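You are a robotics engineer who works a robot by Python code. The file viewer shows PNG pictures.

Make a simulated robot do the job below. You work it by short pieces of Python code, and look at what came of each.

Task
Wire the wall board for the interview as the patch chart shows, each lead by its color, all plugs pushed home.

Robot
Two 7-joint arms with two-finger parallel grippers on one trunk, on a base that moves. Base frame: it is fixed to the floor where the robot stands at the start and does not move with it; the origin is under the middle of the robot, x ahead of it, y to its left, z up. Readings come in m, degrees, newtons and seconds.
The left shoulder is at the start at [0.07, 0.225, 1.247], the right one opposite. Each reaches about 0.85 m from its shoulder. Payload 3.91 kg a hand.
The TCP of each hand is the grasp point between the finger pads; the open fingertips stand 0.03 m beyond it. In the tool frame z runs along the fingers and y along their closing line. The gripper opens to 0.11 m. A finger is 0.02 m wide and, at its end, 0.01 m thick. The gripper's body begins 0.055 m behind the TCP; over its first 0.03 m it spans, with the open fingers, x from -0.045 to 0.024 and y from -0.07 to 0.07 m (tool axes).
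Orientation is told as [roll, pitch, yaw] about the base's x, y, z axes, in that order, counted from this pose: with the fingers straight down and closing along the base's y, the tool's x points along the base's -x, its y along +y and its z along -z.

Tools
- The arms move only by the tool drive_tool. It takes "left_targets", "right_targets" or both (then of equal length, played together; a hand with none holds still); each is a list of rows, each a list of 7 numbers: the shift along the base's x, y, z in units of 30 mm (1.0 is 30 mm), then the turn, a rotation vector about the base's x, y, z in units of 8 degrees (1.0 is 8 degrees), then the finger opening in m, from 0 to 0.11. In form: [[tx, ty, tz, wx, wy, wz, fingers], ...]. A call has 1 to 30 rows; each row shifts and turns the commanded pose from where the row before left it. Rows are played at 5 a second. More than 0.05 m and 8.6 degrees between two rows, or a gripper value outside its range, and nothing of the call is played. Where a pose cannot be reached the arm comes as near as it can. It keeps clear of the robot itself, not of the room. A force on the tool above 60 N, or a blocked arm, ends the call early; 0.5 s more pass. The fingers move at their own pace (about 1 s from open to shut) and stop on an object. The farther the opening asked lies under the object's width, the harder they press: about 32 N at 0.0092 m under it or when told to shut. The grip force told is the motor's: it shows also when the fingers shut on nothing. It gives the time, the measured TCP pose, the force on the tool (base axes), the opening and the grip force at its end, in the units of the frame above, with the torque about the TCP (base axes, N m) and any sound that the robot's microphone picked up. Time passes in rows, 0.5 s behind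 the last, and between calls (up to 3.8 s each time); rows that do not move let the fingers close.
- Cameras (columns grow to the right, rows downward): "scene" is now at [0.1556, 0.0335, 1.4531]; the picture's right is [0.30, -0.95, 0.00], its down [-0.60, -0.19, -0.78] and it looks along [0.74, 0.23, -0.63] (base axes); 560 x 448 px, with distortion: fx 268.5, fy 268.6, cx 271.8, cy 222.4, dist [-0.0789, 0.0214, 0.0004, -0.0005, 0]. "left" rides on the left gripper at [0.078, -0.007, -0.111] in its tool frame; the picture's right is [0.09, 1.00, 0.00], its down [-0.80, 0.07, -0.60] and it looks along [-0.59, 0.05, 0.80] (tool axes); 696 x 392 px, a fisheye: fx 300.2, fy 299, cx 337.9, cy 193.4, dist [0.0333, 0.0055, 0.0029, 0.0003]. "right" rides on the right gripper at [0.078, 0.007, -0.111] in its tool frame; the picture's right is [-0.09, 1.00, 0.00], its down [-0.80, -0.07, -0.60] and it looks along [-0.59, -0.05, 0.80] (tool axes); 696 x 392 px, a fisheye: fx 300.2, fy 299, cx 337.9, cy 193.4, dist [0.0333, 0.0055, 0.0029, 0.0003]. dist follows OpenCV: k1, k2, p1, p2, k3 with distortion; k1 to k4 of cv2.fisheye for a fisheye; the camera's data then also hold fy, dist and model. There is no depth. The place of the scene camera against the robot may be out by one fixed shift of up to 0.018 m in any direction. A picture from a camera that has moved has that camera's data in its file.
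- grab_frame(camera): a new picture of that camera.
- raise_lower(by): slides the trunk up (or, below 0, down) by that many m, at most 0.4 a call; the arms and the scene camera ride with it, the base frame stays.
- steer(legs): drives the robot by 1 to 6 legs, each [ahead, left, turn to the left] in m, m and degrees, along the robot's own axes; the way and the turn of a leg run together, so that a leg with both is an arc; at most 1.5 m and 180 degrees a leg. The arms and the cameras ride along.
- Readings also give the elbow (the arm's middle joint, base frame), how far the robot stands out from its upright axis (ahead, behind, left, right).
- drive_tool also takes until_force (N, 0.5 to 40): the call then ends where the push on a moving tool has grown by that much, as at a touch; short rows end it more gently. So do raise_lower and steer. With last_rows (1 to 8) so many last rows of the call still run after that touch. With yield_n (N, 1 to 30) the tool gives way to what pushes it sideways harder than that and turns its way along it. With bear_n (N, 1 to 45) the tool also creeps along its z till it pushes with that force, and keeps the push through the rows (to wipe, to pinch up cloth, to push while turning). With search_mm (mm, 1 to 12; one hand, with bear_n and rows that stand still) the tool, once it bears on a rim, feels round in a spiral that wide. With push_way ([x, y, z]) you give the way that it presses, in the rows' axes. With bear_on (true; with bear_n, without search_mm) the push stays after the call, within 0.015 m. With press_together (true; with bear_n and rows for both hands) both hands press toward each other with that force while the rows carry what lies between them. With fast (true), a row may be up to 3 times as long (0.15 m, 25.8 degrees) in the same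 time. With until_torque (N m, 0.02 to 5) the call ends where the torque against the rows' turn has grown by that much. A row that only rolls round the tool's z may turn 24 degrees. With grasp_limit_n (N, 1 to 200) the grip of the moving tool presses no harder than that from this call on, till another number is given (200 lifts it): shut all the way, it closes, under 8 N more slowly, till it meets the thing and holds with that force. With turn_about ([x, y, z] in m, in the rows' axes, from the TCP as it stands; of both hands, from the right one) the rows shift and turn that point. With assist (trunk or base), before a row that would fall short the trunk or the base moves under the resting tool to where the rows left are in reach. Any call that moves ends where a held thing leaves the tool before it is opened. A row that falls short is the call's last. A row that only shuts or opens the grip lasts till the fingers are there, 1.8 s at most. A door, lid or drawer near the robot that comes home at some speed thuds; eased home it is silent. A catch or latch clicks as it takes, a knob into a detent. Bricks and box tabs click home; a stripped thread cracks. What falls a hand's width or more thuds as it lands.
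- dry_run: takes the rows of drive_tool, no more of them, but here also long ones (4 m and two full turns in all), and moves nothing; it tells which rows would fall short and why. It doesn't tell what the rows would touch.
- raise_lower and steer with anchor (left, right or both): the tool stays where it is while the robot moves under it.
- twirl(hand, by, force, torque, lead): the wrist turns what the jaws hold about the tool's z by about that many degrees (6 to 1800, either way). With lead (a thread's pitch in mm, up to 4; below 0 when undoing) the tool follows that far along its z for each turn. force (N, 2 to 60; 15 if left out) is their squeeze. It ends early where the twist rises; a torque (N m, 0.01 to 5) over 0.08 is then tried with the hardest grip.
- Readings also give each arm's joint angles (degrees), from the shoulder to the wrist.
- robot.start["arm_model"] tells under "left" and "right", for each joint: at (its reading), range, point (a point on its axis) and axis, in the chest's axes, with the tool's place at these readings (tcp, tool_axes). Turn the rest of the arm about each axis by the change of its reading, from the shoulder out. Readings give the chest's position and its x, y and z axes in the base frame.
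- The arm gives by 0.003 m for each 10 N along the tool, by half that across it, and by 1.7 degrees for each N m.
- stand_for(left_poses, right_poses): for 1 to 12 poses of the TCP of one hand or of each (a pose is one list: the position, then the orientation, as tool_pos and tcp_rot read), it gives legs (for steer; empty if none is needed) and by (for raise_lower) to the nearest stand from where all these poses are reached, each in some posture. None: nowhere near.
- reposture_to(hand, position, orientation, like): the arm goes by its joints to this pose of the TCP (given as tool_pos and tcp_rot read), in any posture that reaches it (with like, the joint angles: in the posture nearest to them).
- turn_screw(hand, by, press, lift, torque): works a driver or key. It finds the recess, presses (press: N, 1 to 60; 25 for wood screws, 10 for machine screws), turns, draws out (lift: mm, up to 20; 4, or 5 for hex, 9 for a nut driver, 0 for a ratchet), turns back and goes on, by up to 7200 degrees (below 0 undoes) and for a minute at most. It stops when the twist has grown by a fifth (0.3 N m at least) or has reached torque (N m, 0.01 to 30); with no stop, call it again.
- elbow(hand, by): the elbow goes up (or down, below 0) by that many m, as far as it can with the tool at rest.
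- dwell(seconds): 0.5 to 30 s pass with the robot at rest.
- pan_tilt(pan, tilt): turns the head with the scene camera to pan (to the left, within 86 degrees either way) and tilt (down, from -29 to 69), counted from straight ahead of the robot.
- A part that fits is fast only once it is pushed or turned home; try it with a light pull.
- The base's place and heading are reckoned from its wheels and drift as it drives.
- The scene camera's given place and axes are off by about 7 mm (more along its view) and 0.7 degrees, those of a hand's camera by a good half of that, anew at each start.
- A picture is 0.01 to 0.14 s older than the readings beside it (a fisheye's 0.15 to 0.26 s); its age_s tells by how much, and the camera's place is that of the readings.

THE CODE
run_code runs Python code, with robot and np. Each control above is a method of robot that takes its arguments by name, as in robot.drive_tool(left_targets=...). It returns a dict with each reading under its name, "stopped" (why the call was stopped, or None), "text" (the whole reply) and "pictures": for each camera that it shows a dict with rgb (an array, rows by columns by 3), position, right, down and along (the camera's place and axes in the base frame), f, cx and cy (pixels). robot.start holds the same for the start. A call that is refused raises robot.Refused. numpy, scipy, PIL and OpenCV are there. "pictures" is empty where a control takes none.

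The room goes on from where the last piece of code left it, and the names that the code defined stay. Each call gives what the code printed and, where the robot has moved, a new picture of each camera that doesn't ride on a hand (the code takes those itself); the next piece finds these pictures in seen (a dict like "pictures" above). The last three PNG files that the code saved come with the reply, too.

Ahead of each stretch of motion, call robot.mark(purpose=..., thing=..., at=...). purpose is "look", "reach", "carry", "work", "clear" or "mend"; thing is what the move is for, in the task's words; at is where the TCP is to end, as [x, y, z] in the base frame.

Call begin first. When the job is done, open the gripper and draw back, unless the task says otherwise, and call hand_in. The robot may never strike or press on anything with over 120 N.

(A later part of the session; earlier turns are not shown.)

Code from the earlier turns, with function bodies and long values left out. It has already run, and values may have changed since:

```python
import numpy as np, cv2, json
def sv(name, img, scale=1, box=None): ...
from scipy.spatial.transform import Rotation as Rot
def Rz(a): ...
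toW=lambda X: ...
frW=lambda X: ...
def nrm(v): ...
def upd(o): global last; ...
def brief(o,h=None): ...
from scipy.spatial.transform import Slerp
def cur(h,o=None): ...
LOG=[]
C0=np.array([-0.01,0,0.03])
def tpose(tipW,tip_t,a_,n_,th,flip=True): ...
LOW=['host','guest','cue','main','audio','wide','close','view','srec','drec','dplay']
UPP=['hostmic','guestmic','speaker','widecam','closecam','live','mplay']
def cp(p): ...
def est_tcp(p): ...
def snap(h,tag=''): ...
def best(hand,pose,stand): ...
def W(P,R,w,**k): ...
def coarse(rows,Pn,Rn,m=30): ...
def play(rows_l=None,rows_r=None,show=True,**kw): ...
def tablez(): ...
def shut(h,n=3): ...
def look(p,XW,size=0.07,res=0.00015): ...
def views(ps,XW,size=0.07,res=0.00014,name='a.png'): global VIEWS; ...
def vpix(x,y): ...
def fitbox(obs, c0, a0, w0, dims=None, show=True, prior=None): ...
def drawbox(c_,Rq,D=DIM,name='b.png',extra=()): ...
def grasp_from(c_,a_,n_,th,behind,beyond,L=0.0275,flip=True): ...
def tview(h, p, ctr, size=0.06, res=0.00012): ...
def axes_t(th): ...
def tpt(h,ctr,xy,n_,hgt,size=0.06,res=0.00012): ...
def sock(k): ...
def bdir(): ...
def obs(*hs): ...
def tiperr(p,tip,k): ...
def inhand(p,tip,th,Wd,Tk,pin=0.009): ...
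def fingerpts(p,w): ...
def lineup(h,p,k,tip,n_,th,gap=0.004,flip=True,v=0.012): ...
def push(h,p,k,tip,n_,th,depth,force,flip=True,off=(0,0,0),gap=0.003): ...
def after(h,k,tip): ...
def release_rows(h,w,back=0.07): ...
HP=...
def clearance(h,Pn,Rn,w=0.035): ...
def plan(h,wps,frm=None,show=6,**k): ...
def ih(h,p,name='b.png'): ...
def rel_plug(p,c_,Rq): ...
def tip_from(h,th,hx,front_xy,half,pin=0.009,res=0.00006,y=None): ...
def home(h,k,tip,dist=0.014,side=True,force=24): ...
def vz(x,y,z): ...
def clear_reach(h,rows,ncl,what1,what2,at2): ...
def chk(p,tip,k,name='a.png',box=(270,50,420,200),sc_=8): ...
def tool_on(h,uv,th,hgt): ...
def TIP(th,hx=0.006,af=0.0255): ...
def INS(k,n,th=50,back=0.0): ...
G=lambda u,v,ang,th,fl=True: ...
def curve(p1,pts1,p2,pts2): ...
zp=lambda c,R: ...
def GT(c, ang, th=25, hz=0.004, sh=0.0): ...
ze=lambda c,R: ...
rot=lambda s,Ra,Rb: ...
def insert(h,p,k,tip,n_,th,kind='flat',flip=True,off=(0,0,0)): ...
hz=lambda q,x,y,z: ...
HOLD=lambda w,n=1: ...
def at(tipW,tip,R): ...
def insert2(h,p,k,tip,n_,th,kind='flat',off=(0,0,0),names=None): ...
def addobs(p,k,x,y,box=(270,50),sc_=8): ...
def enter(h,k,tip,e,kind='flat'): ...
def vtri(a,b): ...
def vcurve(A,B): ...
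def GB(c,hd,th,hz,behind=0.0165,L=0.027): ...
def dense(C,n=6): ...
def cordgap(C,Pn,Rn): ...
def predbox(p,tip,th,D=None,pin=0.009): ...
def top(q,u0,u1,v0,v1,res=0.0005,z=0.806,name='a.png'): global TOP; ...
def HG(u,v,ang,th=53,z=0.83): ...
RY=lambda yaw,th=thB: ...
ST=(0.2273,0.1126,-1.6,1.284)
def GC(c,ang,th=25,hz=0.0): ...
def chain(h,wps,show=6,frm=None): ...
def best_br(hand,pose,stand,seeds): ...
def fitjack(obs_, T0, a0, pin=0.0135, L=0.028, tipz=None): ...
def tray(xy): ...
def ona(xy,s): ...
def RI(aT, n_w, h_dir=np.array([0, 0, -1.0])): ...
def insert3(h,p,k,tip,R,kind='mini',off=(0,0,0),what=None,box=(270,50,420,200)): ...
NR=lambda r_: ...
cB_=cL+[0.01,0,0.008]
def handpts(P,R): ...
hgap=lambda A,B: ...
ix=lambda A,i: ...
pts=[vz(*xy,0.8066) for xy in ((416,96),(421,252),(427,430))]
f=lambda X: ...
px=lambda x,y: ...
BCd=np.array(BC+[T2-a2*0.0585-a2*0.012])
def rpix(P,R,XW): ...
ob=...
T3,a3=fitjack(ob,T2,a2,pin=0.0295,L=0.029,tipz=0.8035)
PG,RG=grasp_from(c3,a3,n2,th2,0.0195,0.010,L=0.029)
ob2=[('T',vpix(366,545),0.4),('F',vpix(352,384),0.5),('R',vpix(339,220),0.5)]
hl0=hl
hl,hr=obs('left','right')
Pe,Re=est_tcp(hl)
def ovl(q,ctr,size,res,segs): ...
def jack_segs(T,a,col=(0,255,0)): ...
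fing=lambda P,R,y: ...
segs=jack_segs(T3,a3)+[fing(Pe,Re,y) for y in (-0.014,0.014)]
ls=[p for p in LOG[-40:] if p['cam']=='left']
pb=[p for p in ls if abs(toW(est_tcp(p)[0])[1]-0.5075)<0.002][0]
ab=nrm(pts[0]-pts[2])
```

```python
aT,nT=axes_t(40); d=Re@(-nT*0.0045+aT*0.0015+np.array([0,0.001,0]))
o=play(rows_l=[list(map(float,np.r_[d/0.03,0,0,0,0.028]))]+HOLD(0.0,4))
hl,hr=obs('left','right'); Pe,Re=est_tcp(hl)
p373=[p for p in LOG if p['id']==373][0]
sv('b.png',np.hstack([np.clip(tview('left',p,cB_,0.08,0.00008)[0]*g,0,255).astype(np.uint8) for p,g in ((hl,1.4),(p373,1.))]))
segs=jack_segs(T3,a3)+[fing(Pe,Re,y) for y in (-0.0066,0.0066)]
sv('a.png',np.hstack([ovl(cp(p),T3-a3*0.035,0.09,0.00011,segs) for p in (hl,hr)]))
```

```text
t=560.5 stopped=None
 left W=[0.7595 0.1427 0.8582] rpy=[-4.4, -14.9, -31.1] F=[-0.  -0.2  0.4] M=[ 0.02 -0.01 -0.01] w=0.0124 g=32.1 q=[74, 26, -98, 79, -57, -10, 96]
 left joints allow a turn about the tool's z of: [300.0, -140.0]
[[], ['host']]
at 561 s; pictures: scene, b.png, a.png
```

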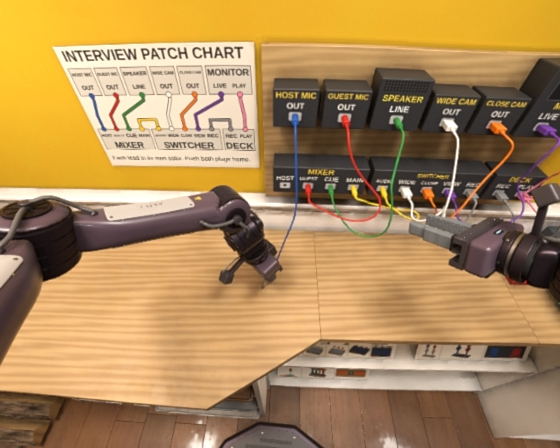

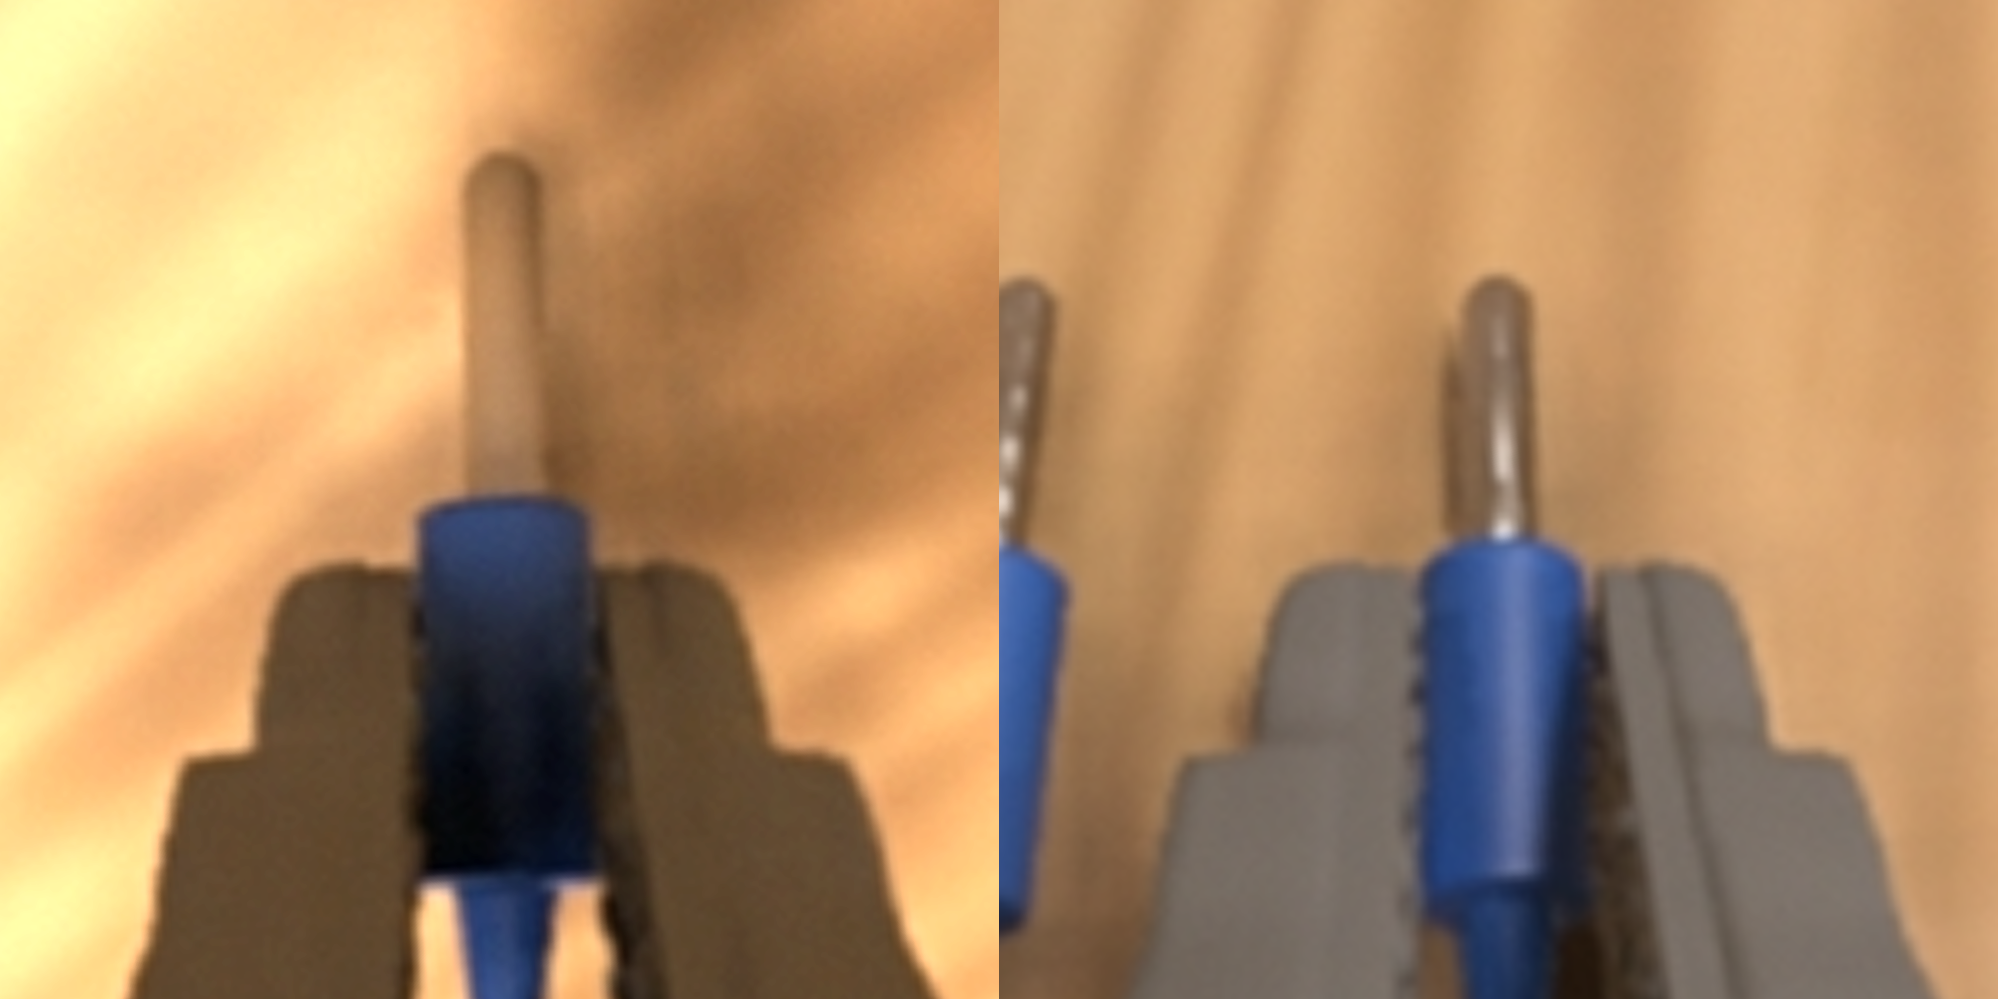

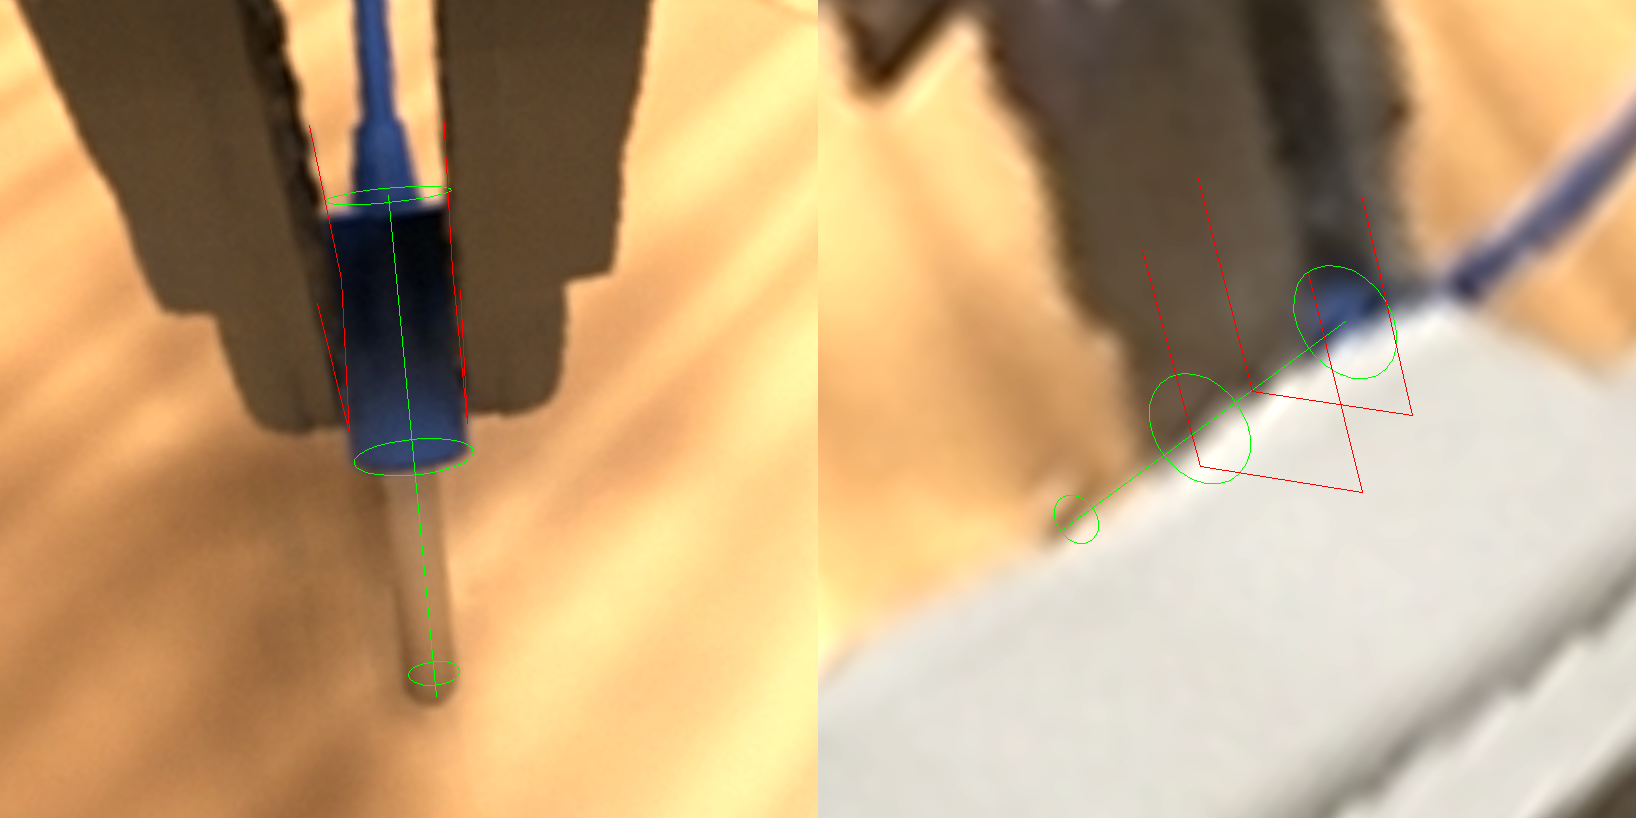

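```python
Tt=(frW(T3)-Pe)@Re; print(Tt,frW(a3)@Re,(Tt-C0)@nT)
thH=39.5; tipB2=tpt('left',cB_,(501,153),axes_t(thH)[1],0.0135,0.08,0.00008); print(tipB2,(tipB2-C0)@axes_t(thH)[0]-0.0295)
k='host'; aW=bdir()
PH,RB2=tpose(sock(k)-0.025*aW,tipB2,aW,NR(58),thH)
sl=Slerp([0,1],Rot.from_matrix(np.array([Re,RB2])))
wps=[W(Pe+frW(np.array([-0.003,0.003,0.02])),Re,0.0,v=0.02),W(*at(np.array([0.76,0.165,0.89]),tipB2,sl(0.4).as_matrix()),0.0),W(*at(np.array([0.84,0.135,1.0]),tipB2,sl(0.88).as_matrix()),0.0),W(PH,RB2,0.0,v=0.018)]
rows,Pn,Rn=chain('left',wps,show=2,frm=(Pe,Re)); clearance('left',Pn,Rn,0.013); print(toW(Pn)[::2].round(3)); print(cordgap(BCd[2:7],Pn,Rn))
PE=at(sock(k)+0.031*aW,tipB2,RB2); print(best('left',PE,ST)); X=toW(PE[0]+HP@RB2.T); print(X[np.argsort(-X[:,0])[:6]].round(3))
```

```text
[ 0.0358 -0.0003  0.0494] [ 0.7629 -0.001   0.6465] 0.014528914815180273
[0.0365 0.0002 0.0508] 0.019612785743555086
17 every row is in reach
0 [ 71  26 -94  78 -59 -11  94] 0.0 elb [0.57 0.43 1.19]
2 [ 71  29 -89  86 -62 -18  90] 0.0 elb [0.56 0.45 1.19]
4 [ 70  33 -88  96 -60 -28  79] 0.0 elb [0.55 0.47 1.19]
6 [ 68  38 -87 104 -55 -36  65] 0.0 elb [0.54 0.49 1.19]
8 [ 65  42 -85 110 -46 -42  45] 0.0 elb [0.52 0.51 1.19]
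10 [ 62  47 -83 113 -33 -42  20] 0.0 elb [0.5  0.52 1.18]
12 [ 58  50 -80 114 -22 -37  -4] 0.0 elb [0.49 0.54 1.18]
14 [ 54  52 -77 113 -15 -29 -25] 0.0 elb [0.47 0.55 1.17]
16 [ 53  49 -72 108 -16 -22 -37] 0.0 elb [0.48 0.54 1.16]
17 [ 53  47 -70 105 -17 -18 -42] 0.0 elb [0.49 0.53 1.16]
clear: body-board 0.076 (row 17), fingers-board 0.062, body-table 0.100, fingers-table 0.026
[[0.76  0.143 0.859]
 [0.753 0.145 0.889]
 [0.745 0.144 0.91 ]
 [0.738 0.143 0.931]
 [0.74  0.142 0.953]
 [0.753 0.141 0.974]
 [0.766 0.14  0.995]
 [0.779 0.138 1.016]
 [0.804 0.125 1.034]]
[0.088 0.087 0.092 0.093 0.093 0.097 0.094 0.088 0.081 0.077 0.076 0.077 0.067 0.055 0.044 0.03  0.017 0.012]
(53, [42, 32, -47, 90, -30, -18, -57])
[[0.886 0.226 1.134]
 [0.886 0.248 1.1  ]
 [0.877 0.233 1.139]
 [0.877 0.254 1.105]
 [0.87  0.208 1.123]
 [0.869 0.229 1.089]]
at 561 s; pictures: scene
```

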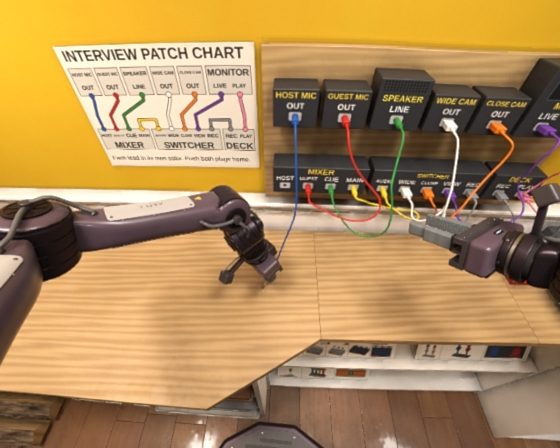

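```python
robot.mark(purpose='carry',thing='second plug of the blue lead to MIXER HOST',at=list(map(float,PH)))
o=play(rows_l=rows+HOLD(0.0))
hl,hr=obs('left','right'); sc=snap('scene'); print(tiperr(hl,tipB2,k))
Pe,Re=est_tcp(hl); Tw=toW(Pe+Re@tipB2); aw=toW(Re@axes_t(thH)[0])
segs=jack_segs(Tw,aw)+[([sock(k)+[0,-0.003,0],sock(k)+[0,0.003,0]],(255,0,0)),([sock(k)+[0,0,-0.003],sock(k)+[0,0,0.003]],(255,0,0))]
sv('a.png',np.hstack([ovl(cp(p),Tw-aw*0.015,0.10,0.00011,segs) for p in (hl,hr)])); sv('b.png',hr['rgb'],2)
views([cp(hl),cp(hr)],Tw-aw*0.015,0.10,0.00011,name='c.png')
```

```text
t=564.5 stopped=None
 left W=[0.8157 0.118  1.0432] rpy=[64.3, 19.5, -131.3] F=[ 0.1 -0.2 -0.1] M=[-0.03 -0.01  0.  ] w=0.0124 g=32.3 q=[95, 44, -123, 106, 5, -17, -19]
 left joints allow a turn about the tool's z of: [160.0, -260.0]
[['host'], ['host']]
[-0.0257 -0.0003 -0.0003]
at 565 s; pictures: scene, a.png, b.png, c.png
```

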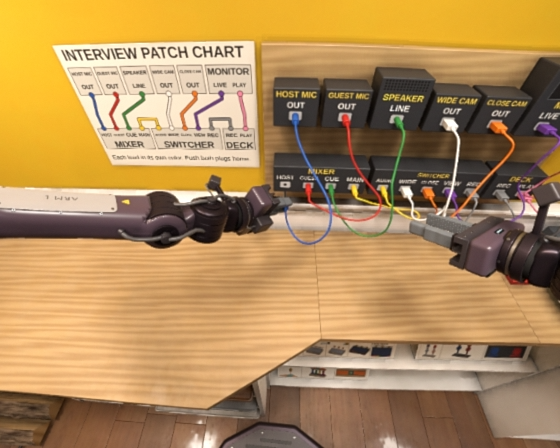

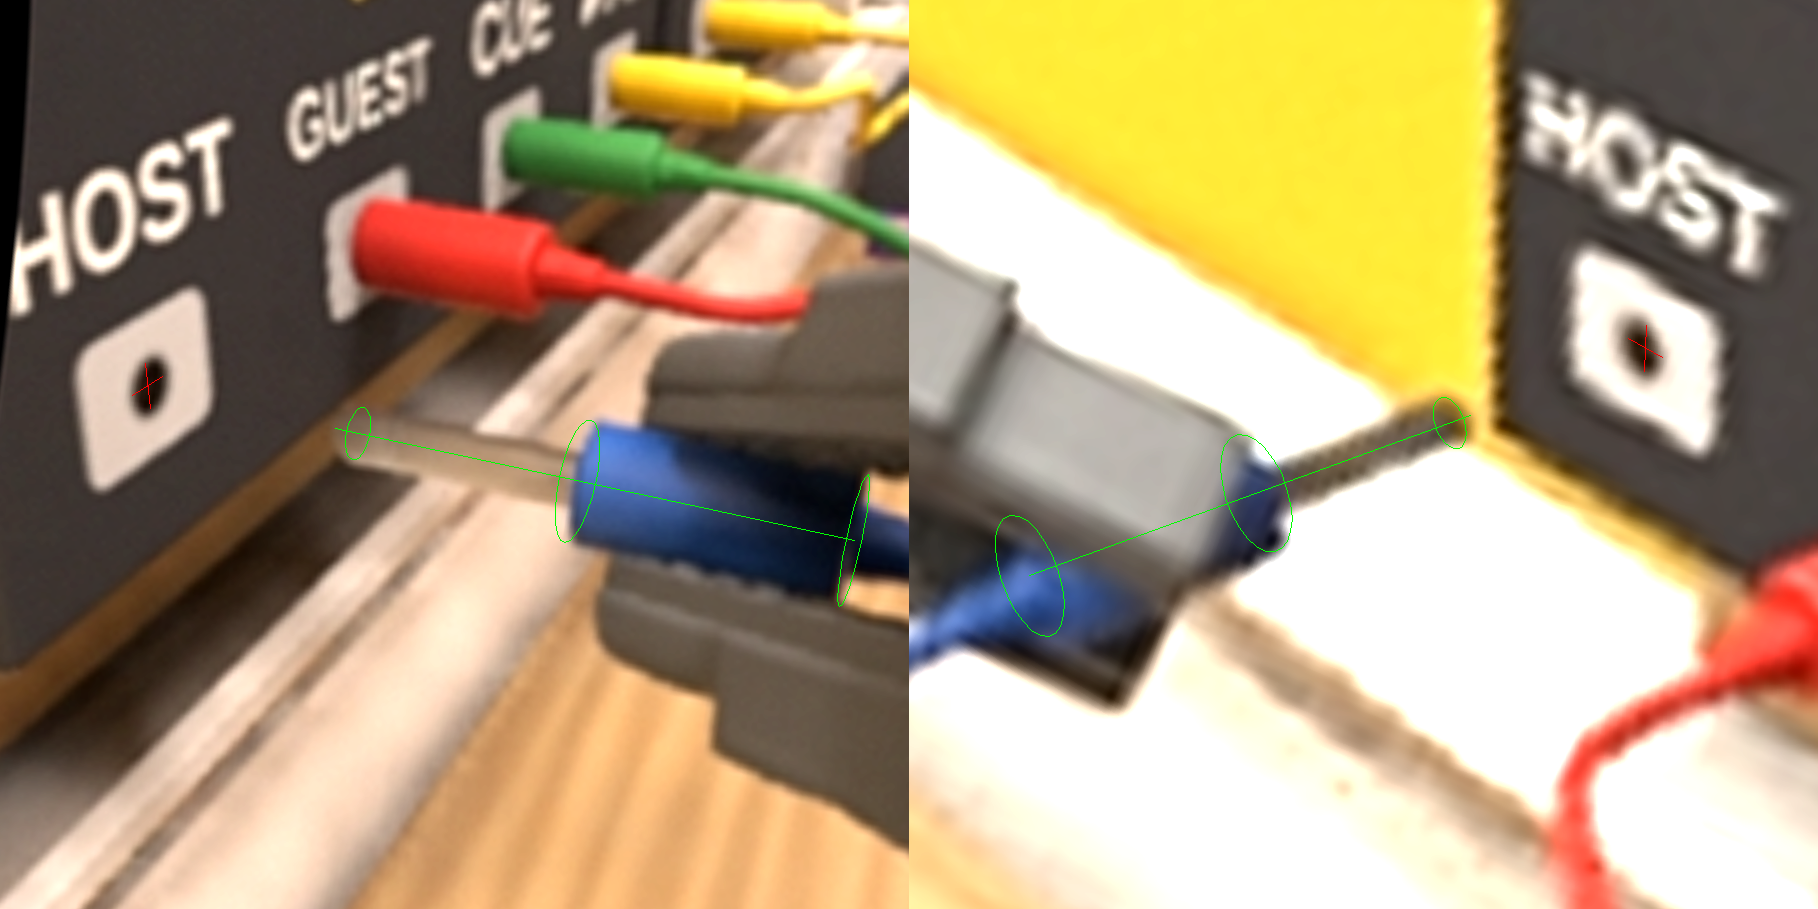

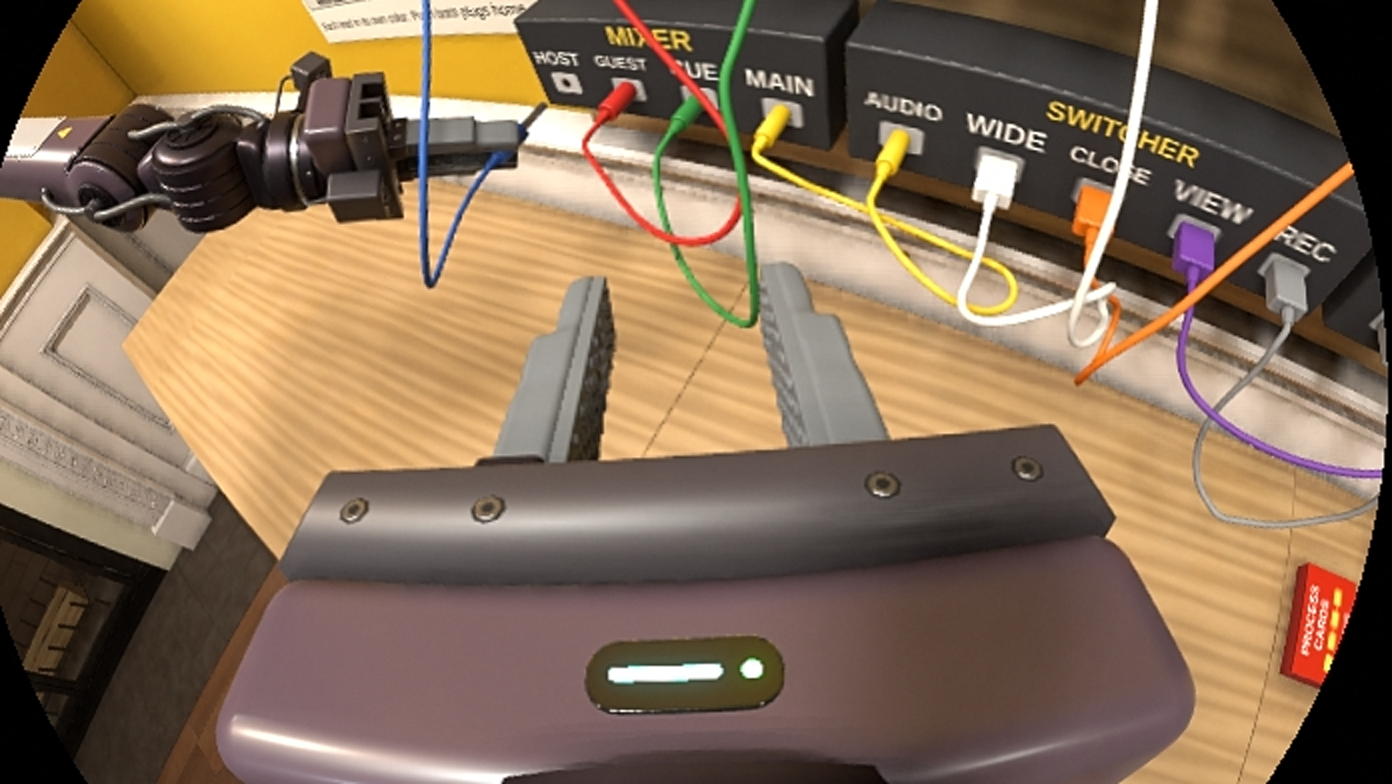

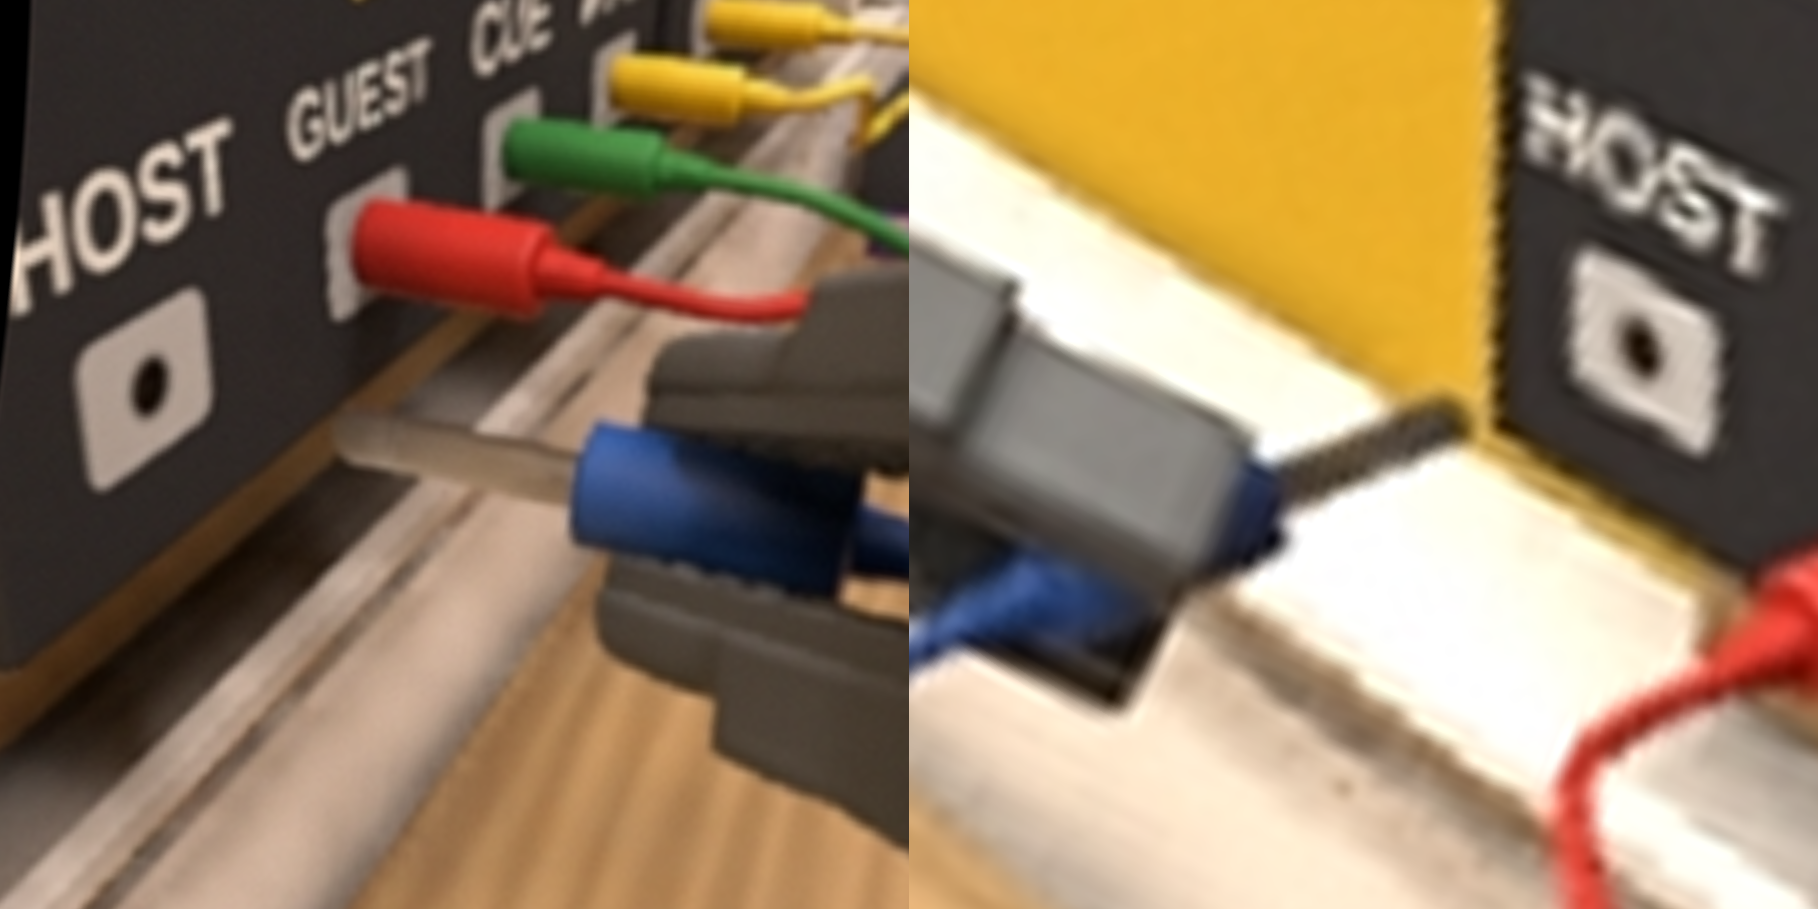

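```python
ob=[('T',vpix(334,430),0.3),('F',vpix(592,486),0.6),('R',vpix(851,540),0.6),('T',vpix(1469,413),0.4),('F',vpix(1250,505),0.8),('R',vpix(1040,588),0.8)]
T5,a5=fitjack(ob,Tw,aw,pin=0.0305,L=0.0275)
Tt=(frW(T5)-Pe)@Re; at_=frW(a5)@Re; print(Tt,tipB2,at_,np.degrees(np.arctan2(at_[2],at_[0])))
print(vtri((334,430),(1469,413)),vtri((150,386),(1641,347)),sock(k),Tw)
```

```text
tip [0.877  0.1047 1.0345] a [0.9989 0.045  0.0166] res [-0.   0.2  0.4 -0.8 -0.2  0.3 -0.3  0.4  0.  -0.2  0.3  0.1]
[ 0.0366 -0.      0.0505] [0.0365 0.0002 0.0508] [ 0.7981 -0.0039  0.6026] 37.05316034791048
(array([0.8772, 0.1046, 1.0346]), np.float64(0.1)) (array([0.9024, 0.1048, 1.035 ]), np.float64(0.0)) [0.9029 0.1046 1.0349] [0.8772 0.1043 1.0346]
at 565 s; pictures: none, as the robot has not moved
```

```python
thH=37.3; tipB2=np.array([0.0366,0.0001,0.0506]); PH,RB2=tpose(sock(k)-0.025*aW,tipB2,aW,NR(58),thH)
hl=insert3('left',hl,'host',tipB2,RB2,'big',what='blue plug into MIXER HOST',box=(260,10,410,160))
```

```text
lined up [-0.0052  0.0004  0.0001]
t=568.7 stopped=stopped in row 13 (left hand): the force on the tool changed by as much as was asked; the commanded pose now lies on the row's line, as far along as the tool got
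 left W=[0.8573 0.1186 1.0439] rpy=[63.5, 18.8, -132.9] F=[ 0.9  2.7 -1.1] M=[0.01 0.01 0.06] w=0.0124 g=31.9 q=[95, 41, -121, 97, 3, -9, -16]
 left joints allow a turn about the tool's z of: [170.0, -270.0] | stopped in row 13 (left hand): the force on the tool changed by as much as was asked; the commanded pose now lies on the row's line, as far along as the tool got
[]
tip err [ 0.0139 -0.0002 -0.0004]
t=570.8 stopped=None
 left W=[0.873  0.12   1.0451] rpy=[63.6, 18.4, -133.8] F=[-11.9   2.1   1.8] M=[ 0.01  0.07 -0.14] w=0.0124 g=32.1 q=[94, 39, -120, 92, 2, -5, -16]
 left joints allow a turn about the tool's z of: [170.0, -270.0] | heard: snap
t=571.8 stopped=None
 left W=[0.8728 0.1196 1.045 ] rpy=[63.6, 18.7, -133.2] F=[1.  0.1 0.3] M=[-0.03  0.02 -0.02] w=0.0124 g=32.1 q=[94, 40, -120, 93, 2, -6, -16]
 left joints allow a turn about the tool's z of: [170.0, -270.0]
[]
tip err [0.0304 0.0001 0.    ]
at 572 s; pictures: scene, b.png, a.png
```

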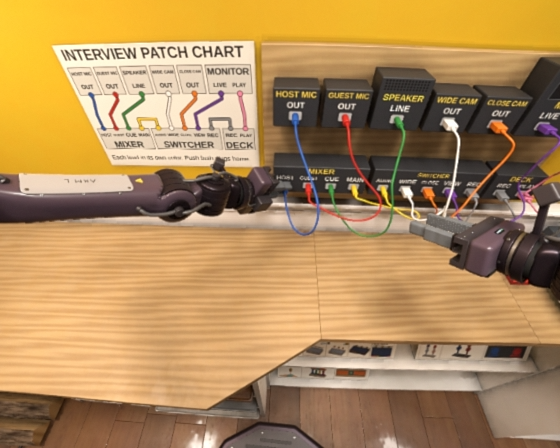

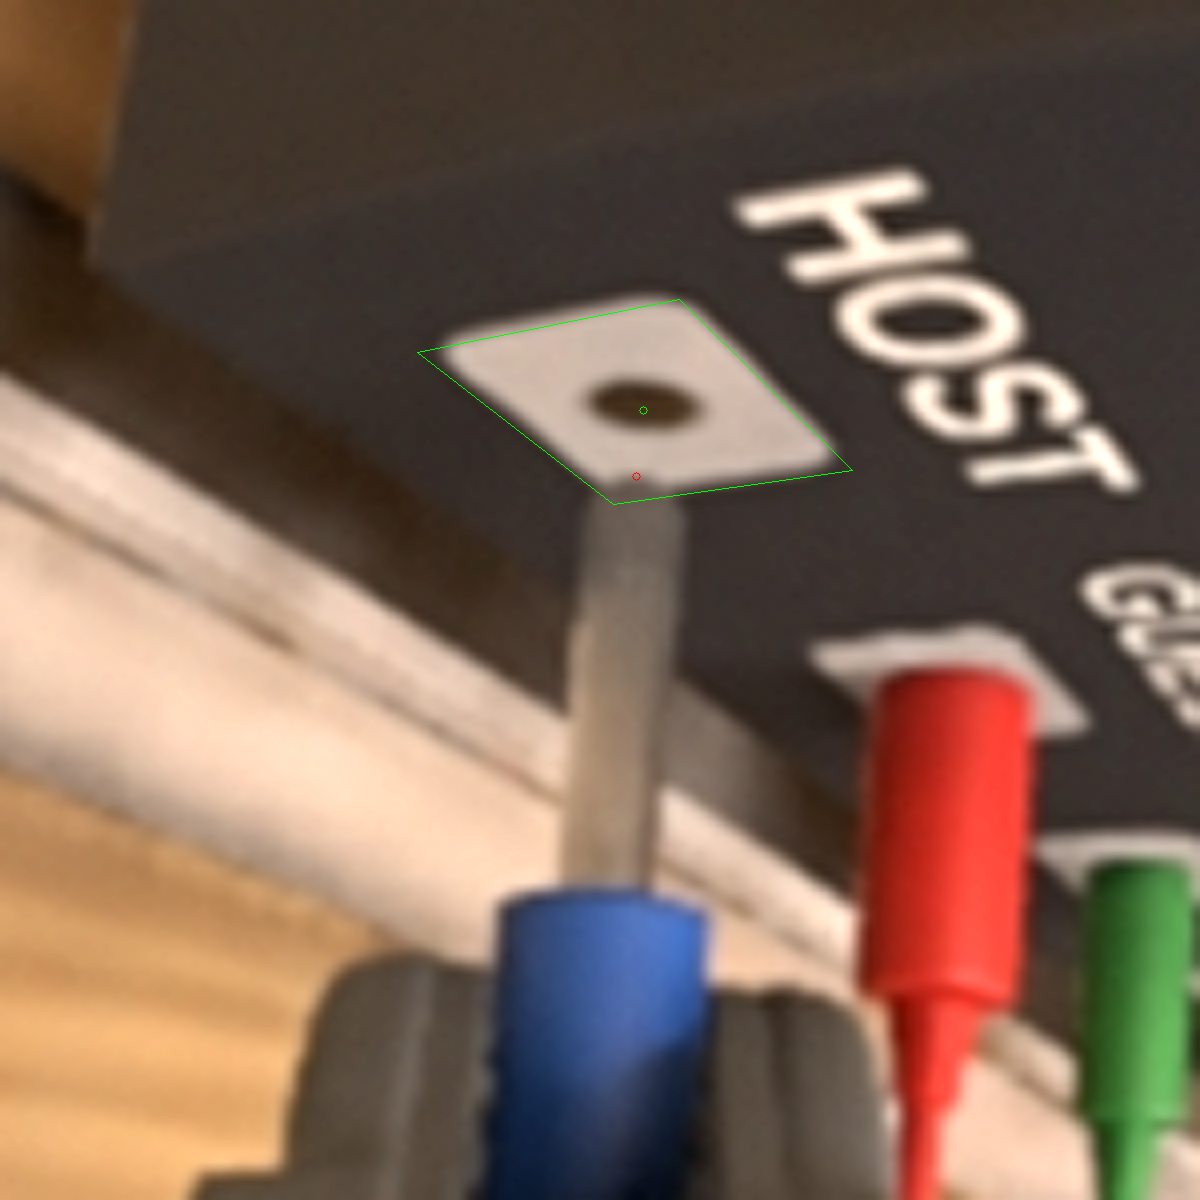

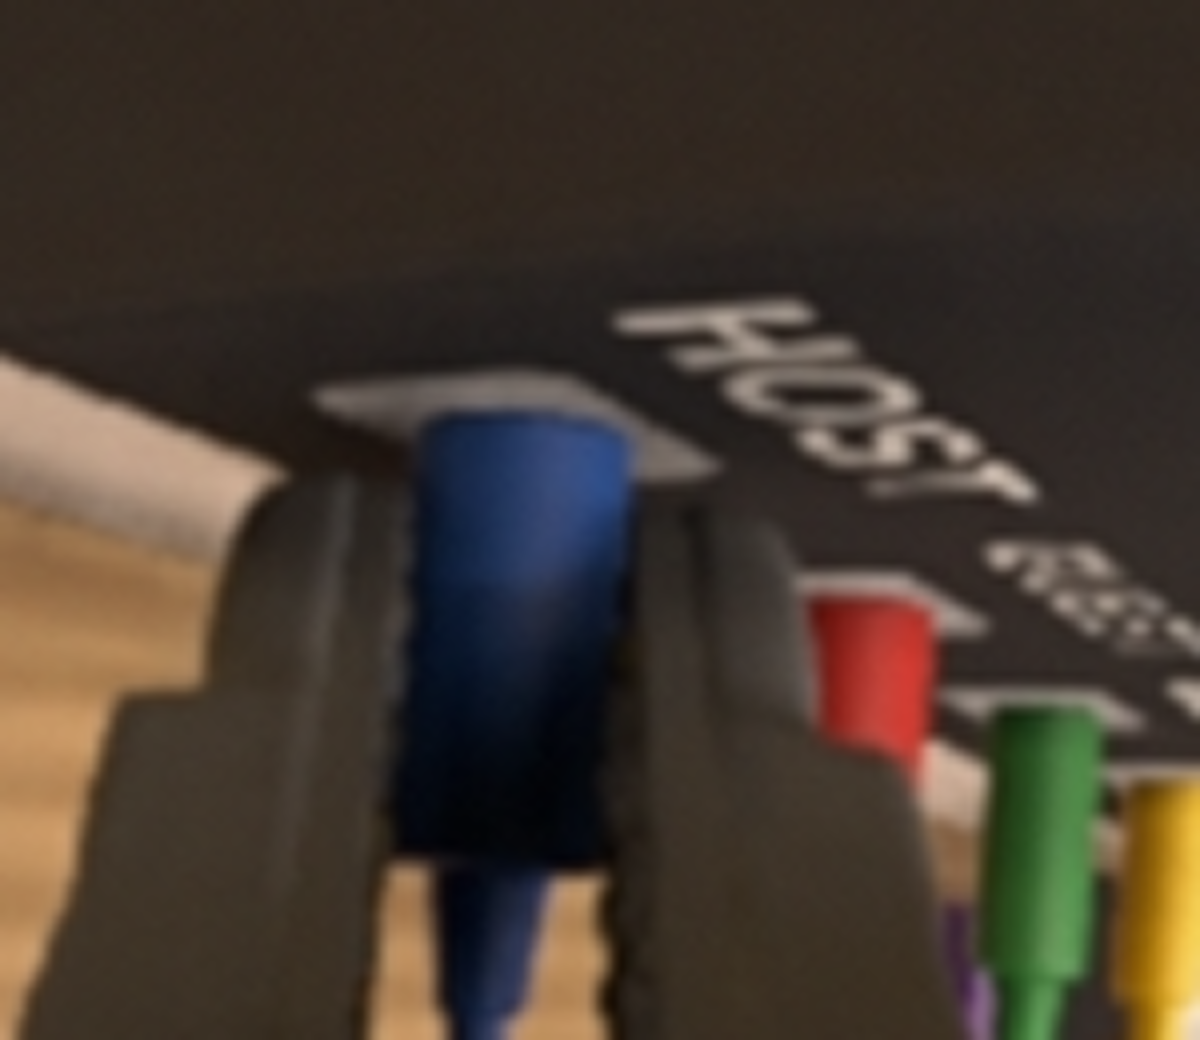

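```python
Pc,Rc=cur('left'); PE=frW(np.array([0.70,0.25,1.12]))
wps=[W(Pc,Rc,0.03,n=3),W(Pc-0.03*Rc[:,2],Rc,0.03,v=0.012),W(Pc-0.08*Rc[:,2],Rc,0.03,v=0.025),W(PE,Rc,0.04,v=0.035)]
rows,Pn,Rn=chain('left',wps,show=0)
robot.mark(purpose='clear',thing='blue plug in MIXER HOST',at=list(map(float,PE)))
o=play(rows_l=rows,show=False); brief(o); print([t for t in o['text'].split('\n') if t.startswith('head')])
hl=snap('left'); hr=snap('right'); sc=snap('scene'); sv('a.png',sc['rgb'],4,(260,40,560,260)); sv('b.png',np.vstack([hl['rgb'],hr['rgb']]),2)
```

```text
12 every row is in reach
t=575.1 stopped=None
 left W=[0.6995 0.2496 1.1194] rpy=[63.6, 18.7, -133.1] F=[-0.1 -0.5 -0.1] M=[-0.01  0.02  0.  ] w=0.0405 g=0.1 q=[108, 89, -120, 135, -16, -3, -28]
 right W=[ 0.6845 -0.1489  1.1359] rpy=[-18.6, 65.2, -150.7] F=[ 0.8 -1.1 -0.4] M=[-0.   -0.01 -0.01] w=0.0395 g=0.1 q=[14, 114, -38, 135, 8, 4, -81]
 left joints allow a turn about the tool's z of: [140.0, -200.0]
['head pan, tilt: [5.1, 47.1]']
at 575 s; pictures: scene, a.png, b.png
```

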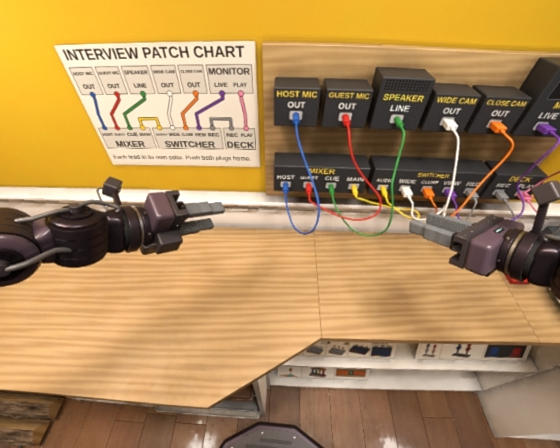

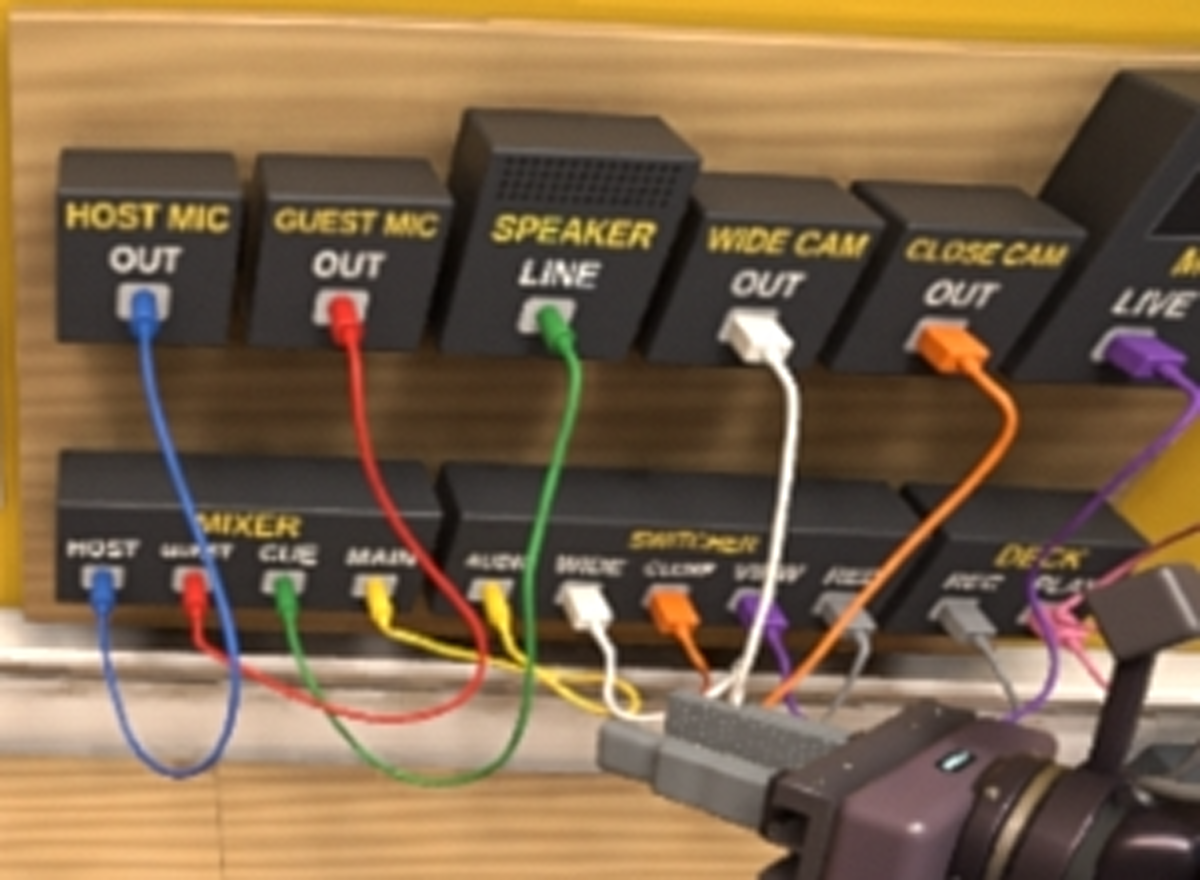

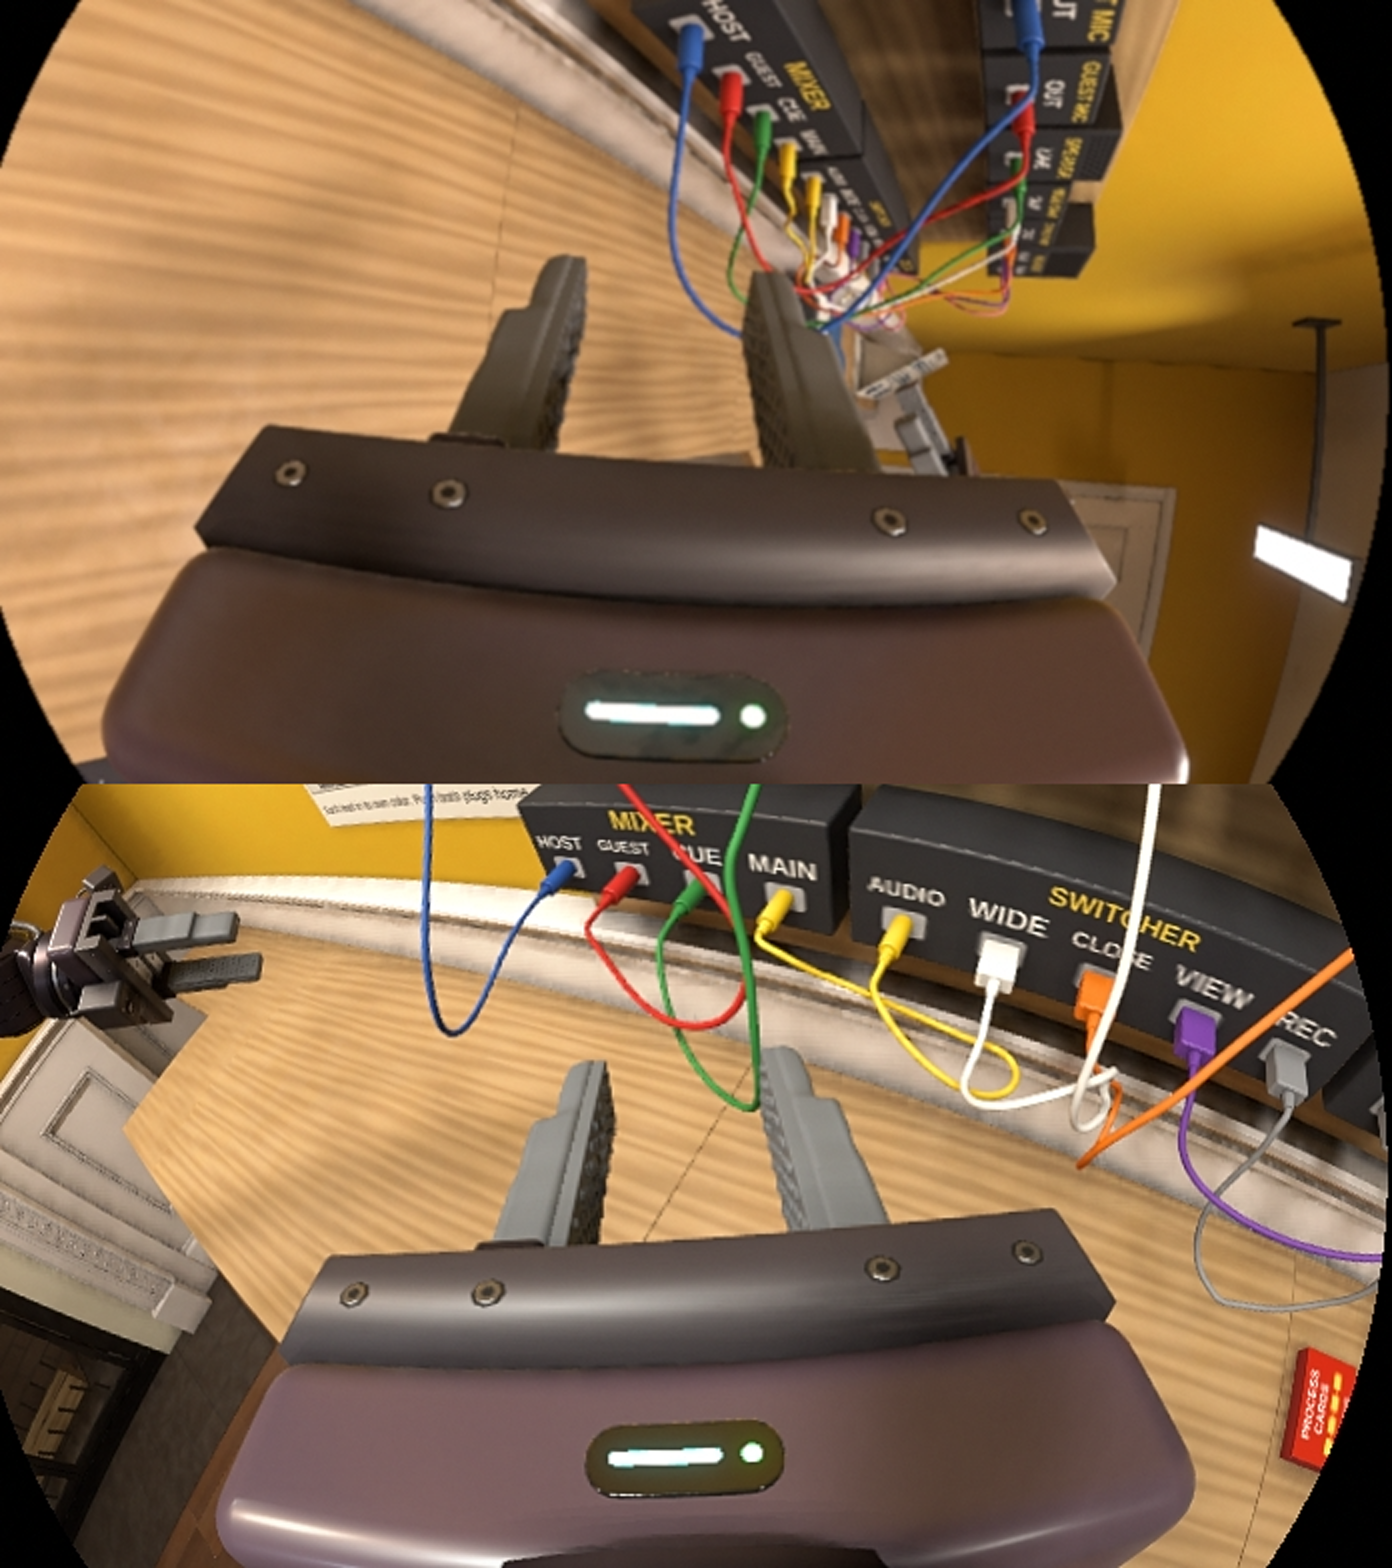

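```python
robot.mark(purpose='look',thing='the wired wall board',at=list(map(float,cur('left')[0])))
o=upd(robot.pan_tilt(pan=-28,tilt=38)); print([t for t in o['text'].split('\n') if 'heard' in t or t.startswith('head')])
sc=snap('scene'); sv('a.png',sc['rgb'],3)
ims=[]
for k in UPP+LOW:
    im,_=look(cp(sc),sock(k)-0.012*aW,0.075,0.00025); im=im.copy(); cv2.putText(im,k,(4,20),0,0.7,(0,255,255),2); ims.append(im)
print(len(ims)); ims+= [np.zeros_like(ims[0])]*((-len(ims))%6)
sv('b.png',np.vstack([np.hstack(ims[i:i+6]) for i in range(0,len(ims),6)]))
```

```text
['head pan, tilt: [-27.9, 38.1]']
18
at 576 s; pictures: scene, a.png, b.png
```

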